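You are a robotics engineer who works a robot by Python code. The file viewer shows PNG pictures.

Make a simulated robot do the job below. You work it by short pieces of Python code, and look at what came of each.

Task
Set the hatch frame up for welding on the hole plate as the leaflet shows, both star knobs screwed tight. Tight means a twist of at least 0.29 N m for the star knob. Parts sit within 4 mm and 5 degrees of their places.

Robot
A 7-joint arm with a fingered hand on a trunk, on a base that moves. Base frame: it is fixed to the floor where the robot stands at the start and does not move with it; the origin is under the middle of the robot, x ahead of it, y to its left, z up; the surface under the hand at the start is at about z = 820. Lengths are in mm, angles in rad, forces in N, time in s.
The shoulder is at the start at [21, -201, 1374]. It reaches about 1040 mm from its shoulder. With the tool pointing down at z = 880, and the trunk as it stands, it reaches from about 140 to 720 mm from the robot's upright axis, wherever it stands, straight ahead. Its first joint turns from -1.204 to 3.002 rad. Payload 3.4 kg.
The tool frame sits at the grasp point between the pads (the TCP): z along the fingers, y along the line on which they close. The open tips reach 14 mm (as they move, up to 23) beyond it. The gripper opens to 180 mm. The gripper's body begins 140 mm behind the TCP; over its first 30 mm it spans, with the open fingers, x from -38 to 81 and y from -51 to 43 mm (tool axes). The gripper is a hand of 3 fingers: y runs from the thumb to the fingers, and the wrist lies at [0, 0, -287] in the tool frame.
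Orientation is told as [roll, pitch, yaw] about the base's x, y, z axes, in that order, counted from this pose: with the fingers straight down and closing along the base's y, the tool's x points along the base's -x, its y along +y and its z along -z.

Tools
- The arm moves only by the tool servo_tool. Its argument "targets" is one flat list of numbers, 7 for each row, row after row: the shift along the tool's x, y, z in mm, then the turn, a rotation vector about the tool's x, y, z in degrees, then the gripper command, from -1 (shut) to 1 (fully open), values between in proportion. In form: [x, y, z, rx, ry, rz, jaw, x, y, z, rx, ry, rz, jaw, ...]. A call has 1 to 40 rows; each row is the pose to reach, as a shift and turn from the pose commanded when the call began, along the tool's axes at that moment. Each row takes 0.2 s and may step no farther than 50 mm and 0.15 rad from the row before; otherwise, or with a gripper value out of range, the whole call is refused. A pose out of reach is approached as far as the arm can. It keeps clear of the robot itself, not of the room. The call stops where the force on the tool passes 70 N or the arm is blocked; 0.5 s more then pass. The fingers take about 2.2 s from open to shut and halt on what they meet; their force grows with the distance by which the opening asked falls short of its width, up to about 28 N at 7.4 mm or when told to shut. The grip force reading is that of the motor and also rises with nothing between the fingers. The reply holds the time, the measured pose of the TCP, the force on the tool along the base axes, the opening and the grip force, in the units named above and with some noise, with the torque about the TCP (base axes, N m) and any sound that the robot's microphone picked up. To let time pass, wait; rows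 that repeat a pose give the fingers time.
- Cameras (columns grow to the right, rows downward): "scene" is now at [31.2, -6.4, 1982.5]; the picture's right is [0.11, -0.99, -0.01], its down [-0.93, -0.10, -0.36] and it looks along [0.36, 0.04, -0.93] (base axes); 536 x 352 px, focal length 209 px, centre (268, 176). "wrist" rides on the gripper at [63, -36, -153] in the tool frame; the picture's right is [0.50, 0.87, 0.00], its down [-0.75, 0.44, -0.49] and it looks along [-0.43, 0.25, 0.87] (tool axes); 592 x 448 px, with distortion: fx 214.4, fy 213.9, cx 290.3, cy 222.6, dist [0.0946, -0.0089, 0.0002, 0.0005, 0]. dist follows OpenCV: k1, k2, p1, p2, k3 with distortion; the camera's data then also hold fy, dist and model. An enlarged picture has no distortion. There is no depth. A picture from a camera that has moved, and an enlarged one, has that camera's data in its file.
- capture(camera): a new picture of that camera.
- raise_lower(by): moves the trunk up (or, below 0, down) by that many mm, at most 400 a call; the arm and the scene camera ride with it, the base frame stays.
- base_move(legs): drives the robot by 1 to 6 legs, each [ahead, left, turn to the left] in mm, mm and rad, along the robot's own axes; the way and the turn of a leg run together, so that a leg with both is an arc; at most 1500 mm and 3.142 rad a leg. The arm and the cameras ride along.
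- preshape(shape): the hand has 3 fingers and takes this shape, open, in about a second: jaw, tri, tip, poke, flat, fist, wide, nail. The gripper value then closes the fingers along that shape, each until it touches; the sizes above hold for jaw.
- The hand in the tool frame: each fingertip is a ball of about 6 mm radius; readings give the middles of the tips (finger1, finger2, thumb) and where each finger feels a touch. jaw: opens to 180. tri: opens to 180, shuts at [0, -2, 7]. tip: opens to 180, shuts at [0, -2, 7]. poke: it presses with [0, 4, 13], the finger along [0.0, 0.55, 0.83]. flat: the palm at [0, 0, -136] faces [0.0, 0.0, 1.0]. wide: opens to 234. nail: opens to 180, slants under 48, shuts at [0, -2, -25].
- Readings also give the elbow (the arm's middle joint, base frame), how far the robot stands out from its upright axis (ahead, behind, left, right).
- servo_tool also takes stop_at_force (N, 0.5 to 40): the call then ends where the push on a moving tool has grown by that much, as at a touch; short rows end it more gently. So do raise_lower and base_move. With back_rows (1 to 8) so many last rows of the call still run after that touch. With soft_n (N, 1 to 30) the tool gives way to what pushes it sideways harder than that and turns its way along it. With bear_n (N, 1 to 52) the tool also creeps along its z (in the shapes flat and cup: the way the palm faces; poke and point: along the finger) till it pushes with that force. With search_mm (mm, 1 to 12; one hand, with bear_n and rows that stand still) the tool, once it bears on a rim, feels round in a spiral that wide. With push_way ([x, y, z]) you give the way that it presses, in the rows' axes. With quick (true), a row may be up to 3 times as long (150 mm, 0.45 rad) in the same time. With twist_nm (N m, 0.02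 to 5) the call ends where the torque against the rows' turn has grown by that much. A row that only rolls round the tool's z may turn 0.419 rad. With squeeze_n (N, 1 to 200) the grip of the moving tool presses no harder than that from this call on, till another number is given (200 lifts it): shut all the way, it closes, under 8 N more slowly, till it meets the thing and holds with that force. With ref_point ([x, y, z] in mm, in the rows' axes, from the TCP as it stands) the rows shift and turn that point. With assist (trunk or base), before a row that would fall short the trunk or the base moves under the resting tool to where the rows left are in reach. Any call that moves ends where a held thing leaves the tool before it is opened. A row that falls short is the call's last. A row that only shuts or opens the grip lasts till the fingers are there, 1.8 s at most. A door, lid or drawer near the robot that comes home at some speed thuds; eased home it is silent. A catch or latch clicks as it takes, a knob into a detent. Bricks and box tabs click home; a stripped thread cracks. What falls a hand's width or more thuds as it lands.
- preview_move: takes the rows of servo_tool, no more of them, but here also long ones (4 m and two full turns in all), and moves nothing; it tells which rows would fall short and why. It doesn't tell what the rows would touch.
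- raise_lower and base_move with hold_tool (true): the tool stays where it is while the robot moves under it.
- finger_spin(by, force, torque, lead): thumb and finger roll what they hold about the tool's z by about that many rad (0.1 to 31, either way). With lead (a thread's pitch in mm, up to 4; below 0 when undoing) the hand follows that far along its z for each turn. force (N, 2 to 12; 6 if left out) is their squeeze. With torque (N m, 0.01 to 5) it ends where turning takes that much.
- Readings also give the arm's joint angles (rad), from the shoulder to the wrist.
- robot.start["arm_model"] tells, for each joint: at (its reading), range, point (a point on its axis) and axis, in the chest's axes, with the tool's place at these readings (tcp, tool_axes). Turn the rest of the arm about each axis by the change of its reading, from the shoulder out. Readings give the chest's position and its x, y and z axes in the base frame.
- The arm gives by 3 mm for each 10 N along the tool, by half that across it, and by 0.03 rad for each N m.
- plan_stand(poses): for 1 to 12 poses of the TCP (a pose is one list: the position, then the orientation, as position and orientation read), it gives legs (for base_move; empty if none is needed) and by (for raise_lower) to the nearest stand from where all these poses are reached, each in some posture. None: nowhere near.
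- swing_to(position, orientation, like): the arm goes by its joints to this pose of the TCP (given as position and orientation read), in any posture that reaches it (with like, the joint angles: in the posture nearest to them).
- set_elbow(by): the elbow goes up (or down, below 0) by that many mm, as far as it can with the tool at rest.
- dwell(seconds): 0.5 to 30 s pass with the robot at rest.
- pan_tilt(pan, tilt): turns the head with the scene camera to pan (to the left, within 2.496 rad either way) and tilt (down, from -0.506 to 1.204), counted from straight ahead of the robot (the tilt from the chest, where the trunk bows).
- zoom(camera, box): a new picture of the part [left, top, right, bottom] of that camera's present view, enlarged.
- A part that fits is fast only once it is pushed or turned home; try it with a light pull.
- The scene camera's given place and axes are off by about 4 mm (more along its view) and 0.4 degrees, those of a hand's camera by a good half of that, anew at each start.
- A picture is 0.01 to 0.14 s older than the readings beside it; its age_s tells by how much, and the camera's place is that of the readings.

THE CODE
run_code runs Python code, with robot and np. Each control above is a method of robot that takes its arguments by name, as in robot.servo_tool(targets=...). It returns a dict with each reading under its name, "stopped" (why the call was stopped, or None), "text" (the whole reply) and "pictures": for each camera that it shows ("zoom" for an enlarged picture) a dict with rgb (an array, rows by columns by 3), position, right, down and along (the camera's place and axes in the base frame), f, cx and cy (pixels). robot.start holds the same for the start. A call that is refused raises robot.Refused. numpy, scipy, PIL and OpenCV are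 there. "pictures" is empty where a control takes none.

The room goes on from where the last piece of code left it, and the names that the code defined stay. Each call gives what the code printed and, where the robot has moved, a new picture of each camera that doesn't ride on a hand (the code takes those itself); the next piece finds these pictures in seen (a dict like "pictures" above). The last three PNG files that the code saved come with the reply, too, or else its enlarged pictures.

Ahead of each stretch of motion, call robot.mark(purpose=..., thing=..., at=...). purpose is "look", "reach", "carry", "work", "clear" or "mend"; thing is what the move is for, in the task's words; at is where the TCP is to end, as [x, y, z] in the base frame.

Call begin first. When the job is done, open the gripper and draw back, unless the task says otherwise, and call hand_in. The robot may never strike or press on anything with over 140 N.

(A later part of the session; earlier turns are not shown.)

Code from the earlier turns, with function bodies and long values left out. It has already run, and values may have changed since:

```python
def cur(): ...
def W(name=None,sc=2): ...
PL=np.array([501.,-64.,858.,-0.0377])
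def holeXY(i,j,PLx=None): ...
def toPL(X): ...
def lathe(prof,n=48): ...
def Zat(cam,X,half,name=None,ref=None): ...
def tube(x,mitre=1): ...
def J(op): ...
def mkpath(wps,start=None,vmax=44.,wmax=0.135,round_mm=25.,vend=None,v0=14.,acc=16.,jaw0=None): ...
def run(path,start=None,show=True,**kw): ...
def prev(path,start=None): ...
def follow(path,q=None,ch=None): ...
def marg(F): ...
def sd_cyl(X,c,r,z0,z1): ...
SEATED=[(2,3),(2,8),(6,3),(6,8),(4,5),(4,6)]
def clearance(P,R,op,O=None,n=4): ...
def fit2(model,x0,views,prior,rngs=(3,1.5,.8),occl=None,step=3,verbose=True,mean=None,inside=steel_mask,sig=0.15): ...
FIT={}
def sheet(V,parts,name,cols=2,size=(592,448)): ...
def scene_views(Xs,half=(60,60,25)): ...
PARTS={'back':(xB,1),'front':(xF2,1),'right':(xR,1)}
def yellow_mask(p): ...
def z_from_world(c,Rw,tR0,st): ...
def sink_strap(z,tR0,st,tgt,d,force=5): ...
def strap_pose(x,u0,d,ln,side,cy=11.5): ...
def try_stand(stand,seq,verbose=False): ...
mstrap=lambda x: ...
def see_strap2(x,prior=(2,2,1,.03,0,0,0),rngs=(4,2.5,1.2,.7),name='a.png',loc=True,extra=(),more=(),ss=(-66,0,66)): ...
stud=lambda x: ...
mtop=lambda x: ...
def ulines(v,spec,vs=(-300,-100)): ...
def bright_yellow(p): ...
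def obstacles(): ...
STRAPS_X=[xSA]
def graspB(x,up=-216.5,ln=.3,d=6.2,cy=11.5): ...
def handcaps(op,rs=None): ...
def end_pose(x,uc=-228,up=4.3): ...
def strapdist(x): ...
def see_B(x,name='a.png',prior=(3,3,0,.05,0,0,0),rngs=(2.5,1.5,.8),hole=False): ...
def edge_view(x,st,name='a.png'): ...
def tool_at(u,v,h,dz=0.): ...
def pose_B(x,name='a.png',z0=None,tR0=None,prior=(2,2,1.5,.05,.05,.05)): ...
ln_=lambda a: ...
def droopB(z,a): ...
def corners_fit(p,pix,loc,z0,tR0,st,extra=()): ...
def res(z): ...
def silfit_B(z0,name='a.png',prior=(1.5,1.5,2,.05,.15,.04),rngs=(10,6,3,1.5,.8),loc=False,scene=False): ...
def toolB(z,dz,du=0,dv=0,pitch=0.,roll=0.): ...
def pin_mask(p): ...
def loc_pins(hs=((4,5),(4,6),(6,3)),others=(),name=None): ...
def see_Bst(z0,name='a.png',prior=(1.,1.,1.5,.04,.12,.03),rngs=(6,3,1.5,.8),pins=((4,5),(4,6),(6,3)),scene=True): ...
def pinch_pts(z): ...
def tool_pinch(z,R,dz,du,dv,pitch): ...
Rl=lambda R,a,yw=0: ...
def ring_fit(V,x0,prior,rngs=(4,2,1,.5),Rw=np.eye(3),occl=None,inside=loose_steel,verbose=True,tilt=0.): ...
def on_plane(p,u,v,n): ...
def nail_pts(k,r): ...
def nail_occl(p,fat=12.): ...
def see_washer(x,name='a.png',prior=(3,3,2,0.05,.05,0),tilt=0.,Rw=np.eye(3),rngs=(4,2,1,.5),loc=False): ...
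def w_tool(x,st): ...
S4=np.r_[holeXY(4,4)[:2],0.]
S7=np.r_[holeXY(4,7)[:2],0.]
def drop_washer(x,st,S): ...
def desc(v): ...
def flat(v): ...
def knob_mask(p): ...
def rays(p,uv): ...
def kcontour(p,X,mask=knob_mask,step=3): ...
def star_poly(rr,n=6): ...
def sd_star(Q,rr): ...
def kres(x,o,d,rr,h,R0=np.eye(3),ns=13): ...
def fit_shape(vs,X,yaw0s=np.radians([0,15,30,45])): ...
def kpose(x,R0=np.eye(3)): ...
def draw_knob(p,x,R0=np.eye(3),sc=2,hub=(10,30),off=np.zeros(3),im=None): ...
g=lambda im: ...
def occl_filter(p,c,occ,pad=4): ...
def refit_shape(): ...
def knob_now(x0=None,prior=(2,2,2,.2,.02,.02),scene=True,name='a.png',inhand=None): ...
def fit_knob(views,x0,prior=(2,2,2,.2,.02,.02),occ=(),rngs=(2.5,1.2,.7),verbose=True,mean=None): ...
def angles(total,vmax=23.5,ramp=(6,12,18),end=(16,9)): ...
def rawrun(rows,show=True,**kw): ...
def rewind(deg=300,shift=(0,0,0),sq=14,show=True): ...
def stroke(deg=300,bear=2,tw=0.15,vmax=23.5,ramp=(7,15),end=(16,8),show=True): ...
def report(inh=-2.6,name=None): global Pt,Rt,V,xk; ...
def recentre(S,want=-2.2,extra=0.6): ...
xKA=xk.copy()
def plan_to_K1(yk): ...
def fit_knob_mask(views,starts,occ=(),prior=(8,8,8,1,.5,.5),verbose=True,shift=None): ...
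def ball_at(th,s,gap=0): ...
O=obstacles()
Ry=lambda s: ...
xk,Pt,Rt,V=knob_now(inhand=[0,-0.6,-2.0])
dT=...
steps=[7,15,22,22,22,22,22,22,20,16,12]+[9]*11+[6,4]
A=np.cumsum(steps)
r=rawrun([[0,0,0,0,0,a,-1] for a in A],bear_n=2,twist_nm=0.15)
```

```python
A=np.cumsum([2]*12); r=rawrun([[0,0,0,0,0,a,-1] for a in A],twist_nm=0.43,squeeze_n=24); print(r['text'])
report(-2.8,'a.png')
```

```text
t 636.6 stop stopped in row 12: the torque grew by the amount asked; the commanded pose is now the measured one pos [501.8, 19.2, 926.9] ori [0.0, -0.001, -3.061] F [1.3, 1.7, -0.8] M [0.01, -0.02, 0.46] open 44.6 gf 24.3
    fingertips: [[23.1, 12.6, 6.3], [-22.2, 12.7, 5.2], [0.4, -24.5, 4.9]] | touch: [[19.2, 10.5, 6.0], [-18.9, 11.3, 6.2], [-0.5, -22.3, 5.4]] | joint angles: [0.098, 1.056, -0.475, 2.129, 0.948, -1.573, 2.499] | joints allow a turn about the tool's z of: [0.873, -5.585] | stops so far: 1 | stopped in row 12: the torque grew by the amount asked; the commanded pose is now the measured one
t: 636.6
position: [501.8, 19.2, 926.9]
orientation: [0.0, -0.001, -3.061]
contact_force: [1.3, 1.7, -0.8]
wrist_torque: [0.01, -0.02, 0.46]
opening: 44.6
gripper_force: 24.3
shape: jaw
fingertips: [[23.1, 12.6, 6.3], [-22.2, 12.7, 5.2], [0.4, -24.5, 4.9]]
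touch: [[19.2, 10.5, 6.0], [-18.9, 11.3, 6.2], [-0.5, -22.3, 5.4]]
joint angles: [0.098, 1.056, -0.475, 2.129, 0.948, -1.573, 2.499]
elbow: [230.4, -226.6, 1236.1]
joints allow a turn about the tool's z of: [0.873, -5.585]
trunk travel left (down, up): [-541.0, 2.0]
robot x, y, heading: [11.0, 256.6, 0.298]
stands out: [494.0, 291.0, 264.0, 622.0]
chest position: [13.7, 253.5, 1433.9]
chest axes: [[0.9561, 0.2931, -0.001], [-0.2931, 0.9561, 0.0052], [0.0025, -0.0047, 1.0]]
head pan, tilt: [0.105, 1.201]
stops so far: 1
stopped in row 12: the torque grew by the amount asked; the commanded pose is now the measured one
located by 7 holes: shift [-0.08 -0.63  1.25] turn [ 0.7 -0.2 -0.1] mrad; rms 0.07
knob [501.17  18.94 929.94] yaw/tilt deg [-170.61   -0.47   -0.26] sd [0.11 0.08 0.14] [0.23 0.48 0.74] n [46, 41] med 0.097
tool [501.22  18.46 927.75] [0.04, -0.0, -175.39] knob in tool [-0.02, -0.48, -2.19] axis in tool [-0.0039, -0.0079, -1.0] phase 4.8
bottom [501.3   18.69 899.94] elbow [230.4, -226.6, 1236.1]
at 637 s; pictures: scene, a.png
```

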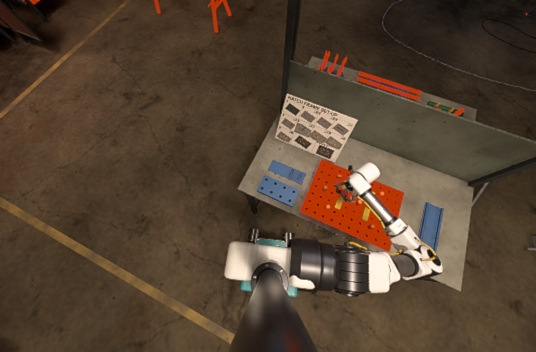

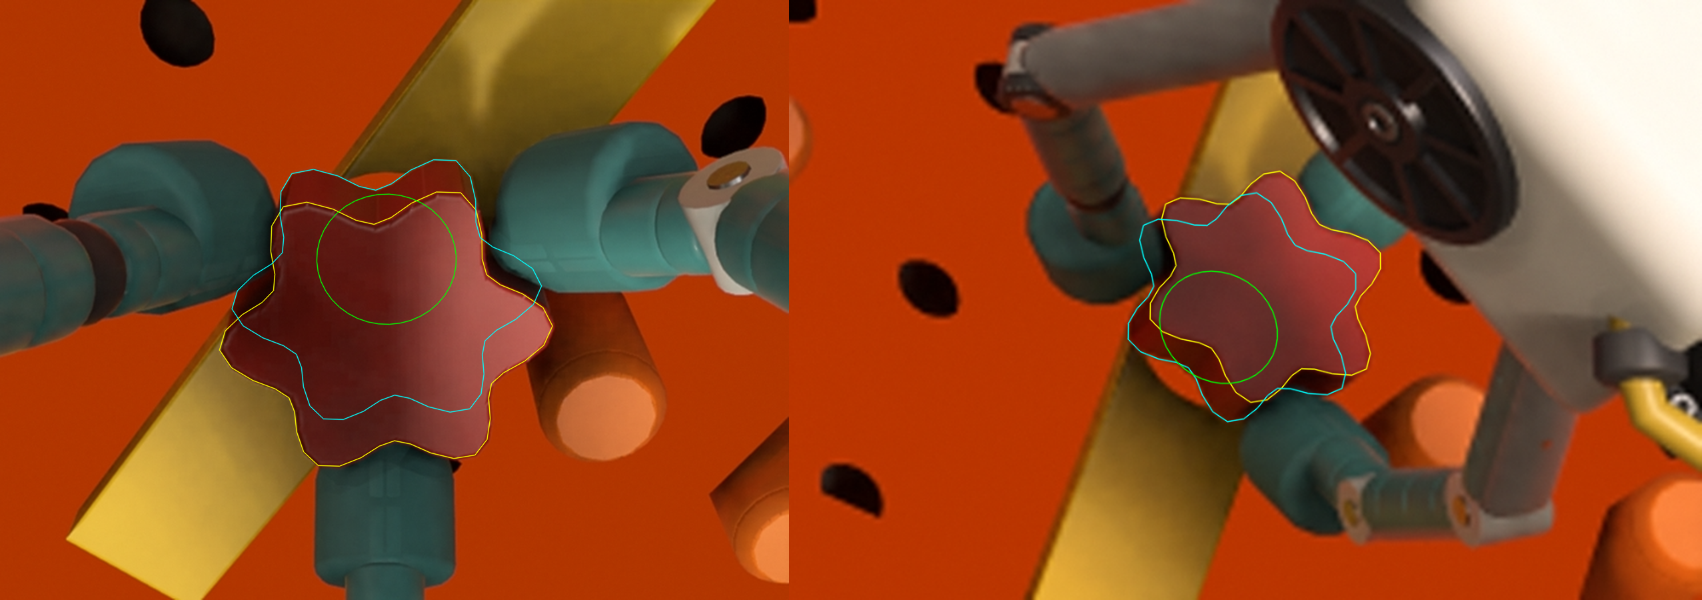

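```python
xKB=xk.copy(); P0,R0c=cur(); O['knobB']=lambda X:sd_cyl(X,S4,25,900,930)
Pe=np.array([400.,-250.,1070.])
path=mkpath([(np.r_[P0[:2],985],None,J(90)),(np.r_[P0[:2]+[-25,-60],1050],None,J(140)),(Pe,None,1)],round_mm=40,jaw0=J(66),v0=10)
F=follow(path); print(F[-1].round(2),marg(F).round(2)); prev(path)
print([min(clearance(P,R,(j+1)*90,O,1).items(),key=lambda kv:kv[1]) for P,R,j in path])
ok=marg(F).min()>0.15 and F[:,7].max()<1
if ok:
    robot.mark(purpose='clear',thing='star knob',at=Pe.tolist())
    r=rawrun([[0,0,0,0,0,0,J(66)]])
    if r['opening']>58:
        P0,R0c=cur(); path=mkpath([(np.r_[P0[:2],985],None,J(90)),(np.r_[P0[:2]+[-25,-60],1050],None,J(140)),(Pe,None,1)],round_mm=40,v0=10)
        run(path); w=W('w.png'); zp=Zat('scene',[499,-56,870],[230,300,20],'plate.png')
```

```text
[   0.4     2.14   -1.12    2.19    1.71   -0.78    1.93    0.    130.58 -267.69 1607.64] [1.2  0.43 1.45 0.19 1.15 0.42 0.45]
13 rows: every row is in reach
fingertips at the last pose, as now bent (base frame): [[418.0, -260.0, 1064.0], [374.0, -262.0, 1064.0], [393.0, -224.0, 1065.0]]
[('knobB', 11.1), ('knobB', 31.9), ('knobB', 55.6), ('knobB', 73.4), ('knobB', 92.2), ('knobB', 106.7), ('knobA', 111.8), ('knobA', 116.0), ('knobA', 127.9), ('knobA', 136.8), ('knobA', 141.8), ('knobA', 146.8), ('knobA', 150.1)]
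t 638.0 stop None pos [501.0, 17.8, 926.8] ori [-0.001, -0.003, -3.075] F [0.2, -0.6, -0.7] M [0.04, 0.02, 0.0] open 65.7 gf 0.0
    mean force: [0.1, 0.28, 0.13] | fingertips: [[33.6, 19.2, 7.1], [-33.9, 19.0, 7.2], [0.3, -38.9, 7.9]] | joint angles: [0.098, 1.054, -0.473, 2.129, 0.948, -1.574, 2.512] | joints allow a turn about the tool's z of: [0.873, -5.585] | stops so far: 1
t 642.0 stop None pos [397.5, -250.1, 1071.5] ori [-0.001, -0.001, -3.075] F [-0.2, 0.5, 0.7] M [-0.02, 0.01, -0.02] open 180.1 gf 0.1
    fingertips: [[83.5, 49.1, 6.4], [-84.0, 48.4, 7.0], [-0.2, -96.7, 7.5]] | joint angles: [-0.819, 0.897, 0.97, 2.222, 1.22, -1.855, 1.866] | joints allow a turn about the tool's z of: [1.222, -4.887] | stops so far: 1
at 642 s; pictures: scene, w.png, plate.png
```

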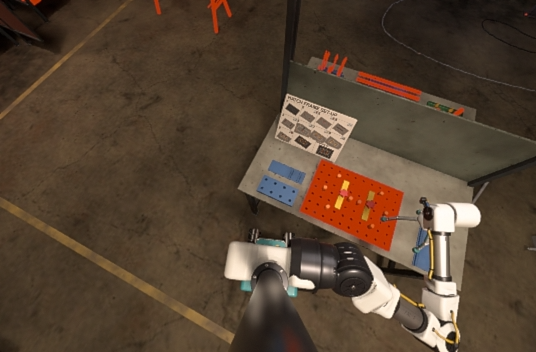

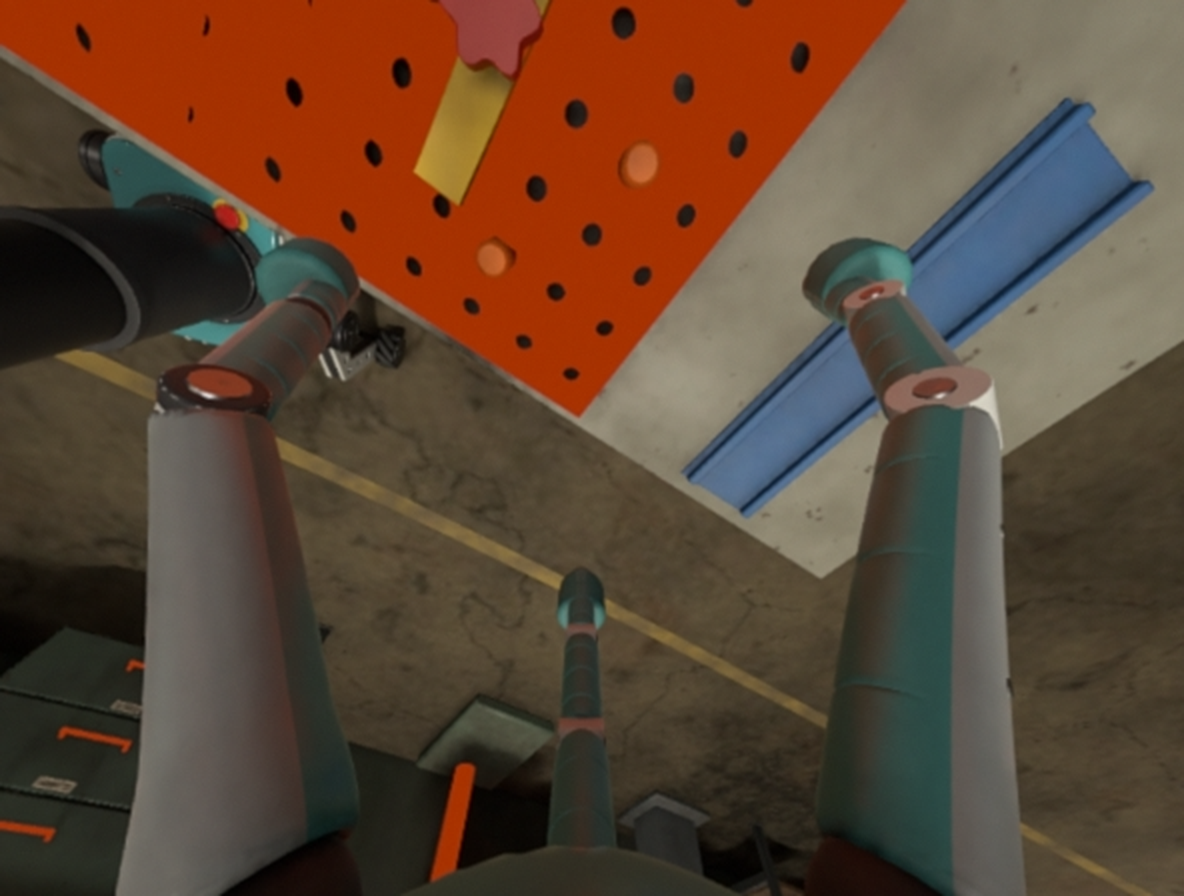

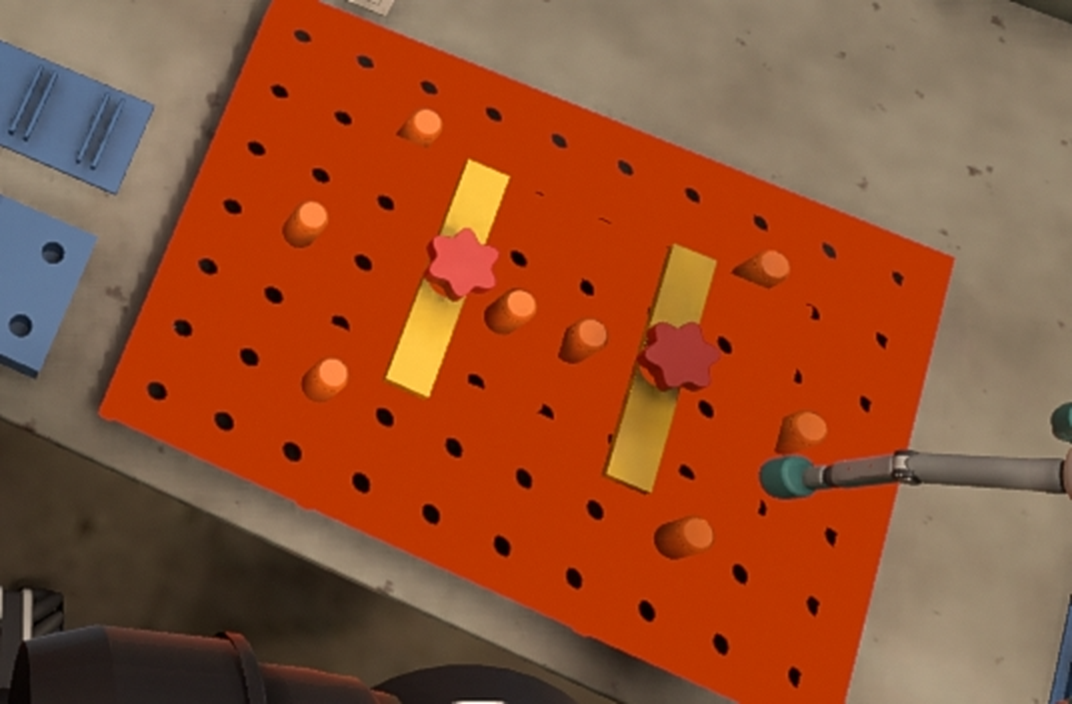

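```python
for xx,S in ((xKA,S7),(xKB,S4)):
    sv=scene_views([np.r_[S[:2],920]],half=(45,45,25)); xa=fit_knob(sv,np.r_[S[:2],930.1,xx[3],0,0],prior=(.5,.5,1,.2,1e-3,1e-3)); print('phase now',np.degrees(xa[3])%60,'at release',np.degrees(xx[3])%60)
sv=scene_views([np.r_[holeXY(*h)[:2],875] for h in ((2.6,2.8),(2.6,5.5),(2.6,8.2),(5.4,2.8),(5.4,5.5),(5.4,8.2))],half=(85,85,15))
for S in STRAPS_X:
    oc={'scene':[lathe([(27,900),(27,931)],24)+np.r_[s[:2],0] for s in (S4,S7)]}
    xs=fit2(mstrap,S,sv,[1,1,0,.02]+[0]*(len(S)-4),occl=oc,inside=yellow_mask); print('strap u,v',toPL(xs[:3])[:2].round(2),'yaw off deg',round(float((np.degrees(xs[3]-PL[3])+90)%180-90),2))
parts=[]
for k,(x,m) in PARTS.items(): parts+=tube(x,m); print(k,toPL(x[:3])[:2].round(2),round(float((np.degrees(x[3]-PL[3])+45)%90-45),2))
pins=[lathe([(12,862),(12,899),(9.5,902)],24)+np.r_[holeXY(*h)[:2],0] for h in SEATED]
FIT['obs']=[]; sheet(sv,parts+pins,'final.png',cols=3,size=(620,407))
```

```text
knob [ 496.84 -130.99  930.12] yaw/tilt deg [173.83  -0.     0.  ] sd [0.27 0.24 0.66] [0.24 0.06 0.06] n [90] med 0.1
phase now 53.82598481536991 at release 53.24464225352017
knob [501.38  18.84 929.96] yaw/tilt deg [-170.11   -0.      0.  ] sd [0.3  0.17 0.72] [0.27 0.06 0.06] n [92] med 0.155
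phase now 9.892407721895808 at release 9.385825266263538
fit2 [497.945, -132.338, 887.0, -0.017, 175.0, 30.0, 10.0] sd [0.065, 0.034, 0.0, 0.001, 0.0, 0.0, 0.0] n [55, 75, 45, 44] med 0.09
strap u,v [  1.13 -76.15] yaw off deg 0.74
fit2 [501.656, 18.263, 887.0, -0.041, 175.0, 30.0, 10.0] sd [0.048, 0.034, 0.0, 0.001, 0.0, 0.0, 0.0] n [55, 77, 75, 63] med 0.08
strap u,v [ 0.28 74.49] yaw off deg -0.61
back [75.38  0.16] 0.04
front [-75.65  -0.38] -0.03
right [   0.4  -149.58] 0.26
left [  0.8 150.1] 0.0
cross [0. 0.] 0.0
at 642 s; pictures: final.png
```

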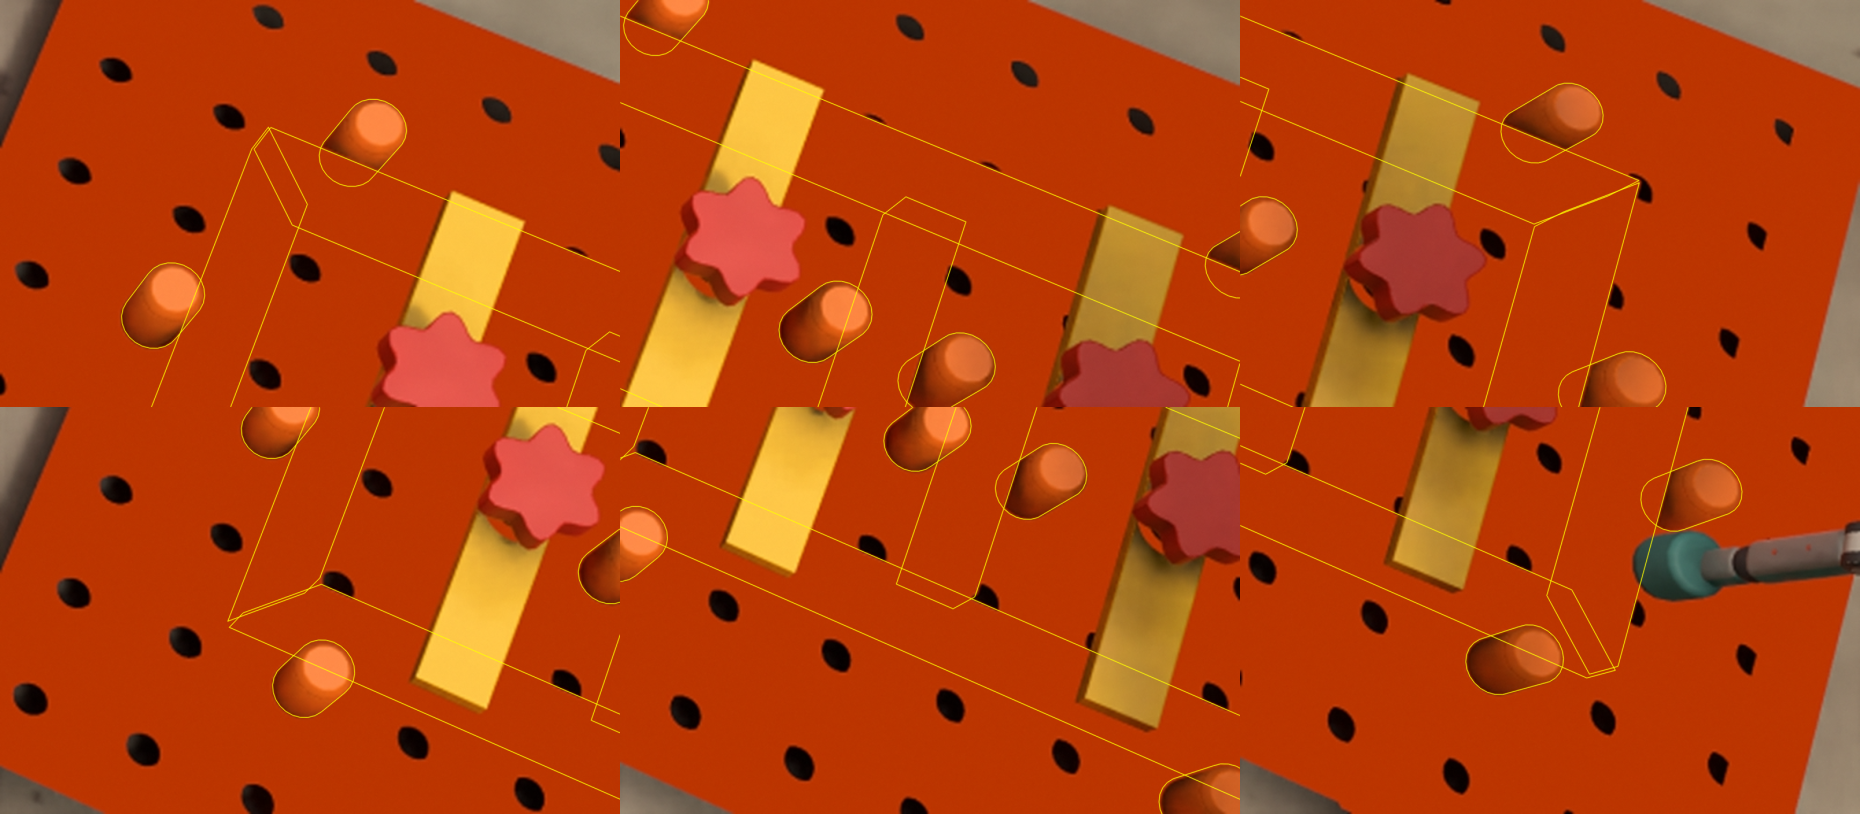

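Request:
hand_in()

```text
Handed in.
```

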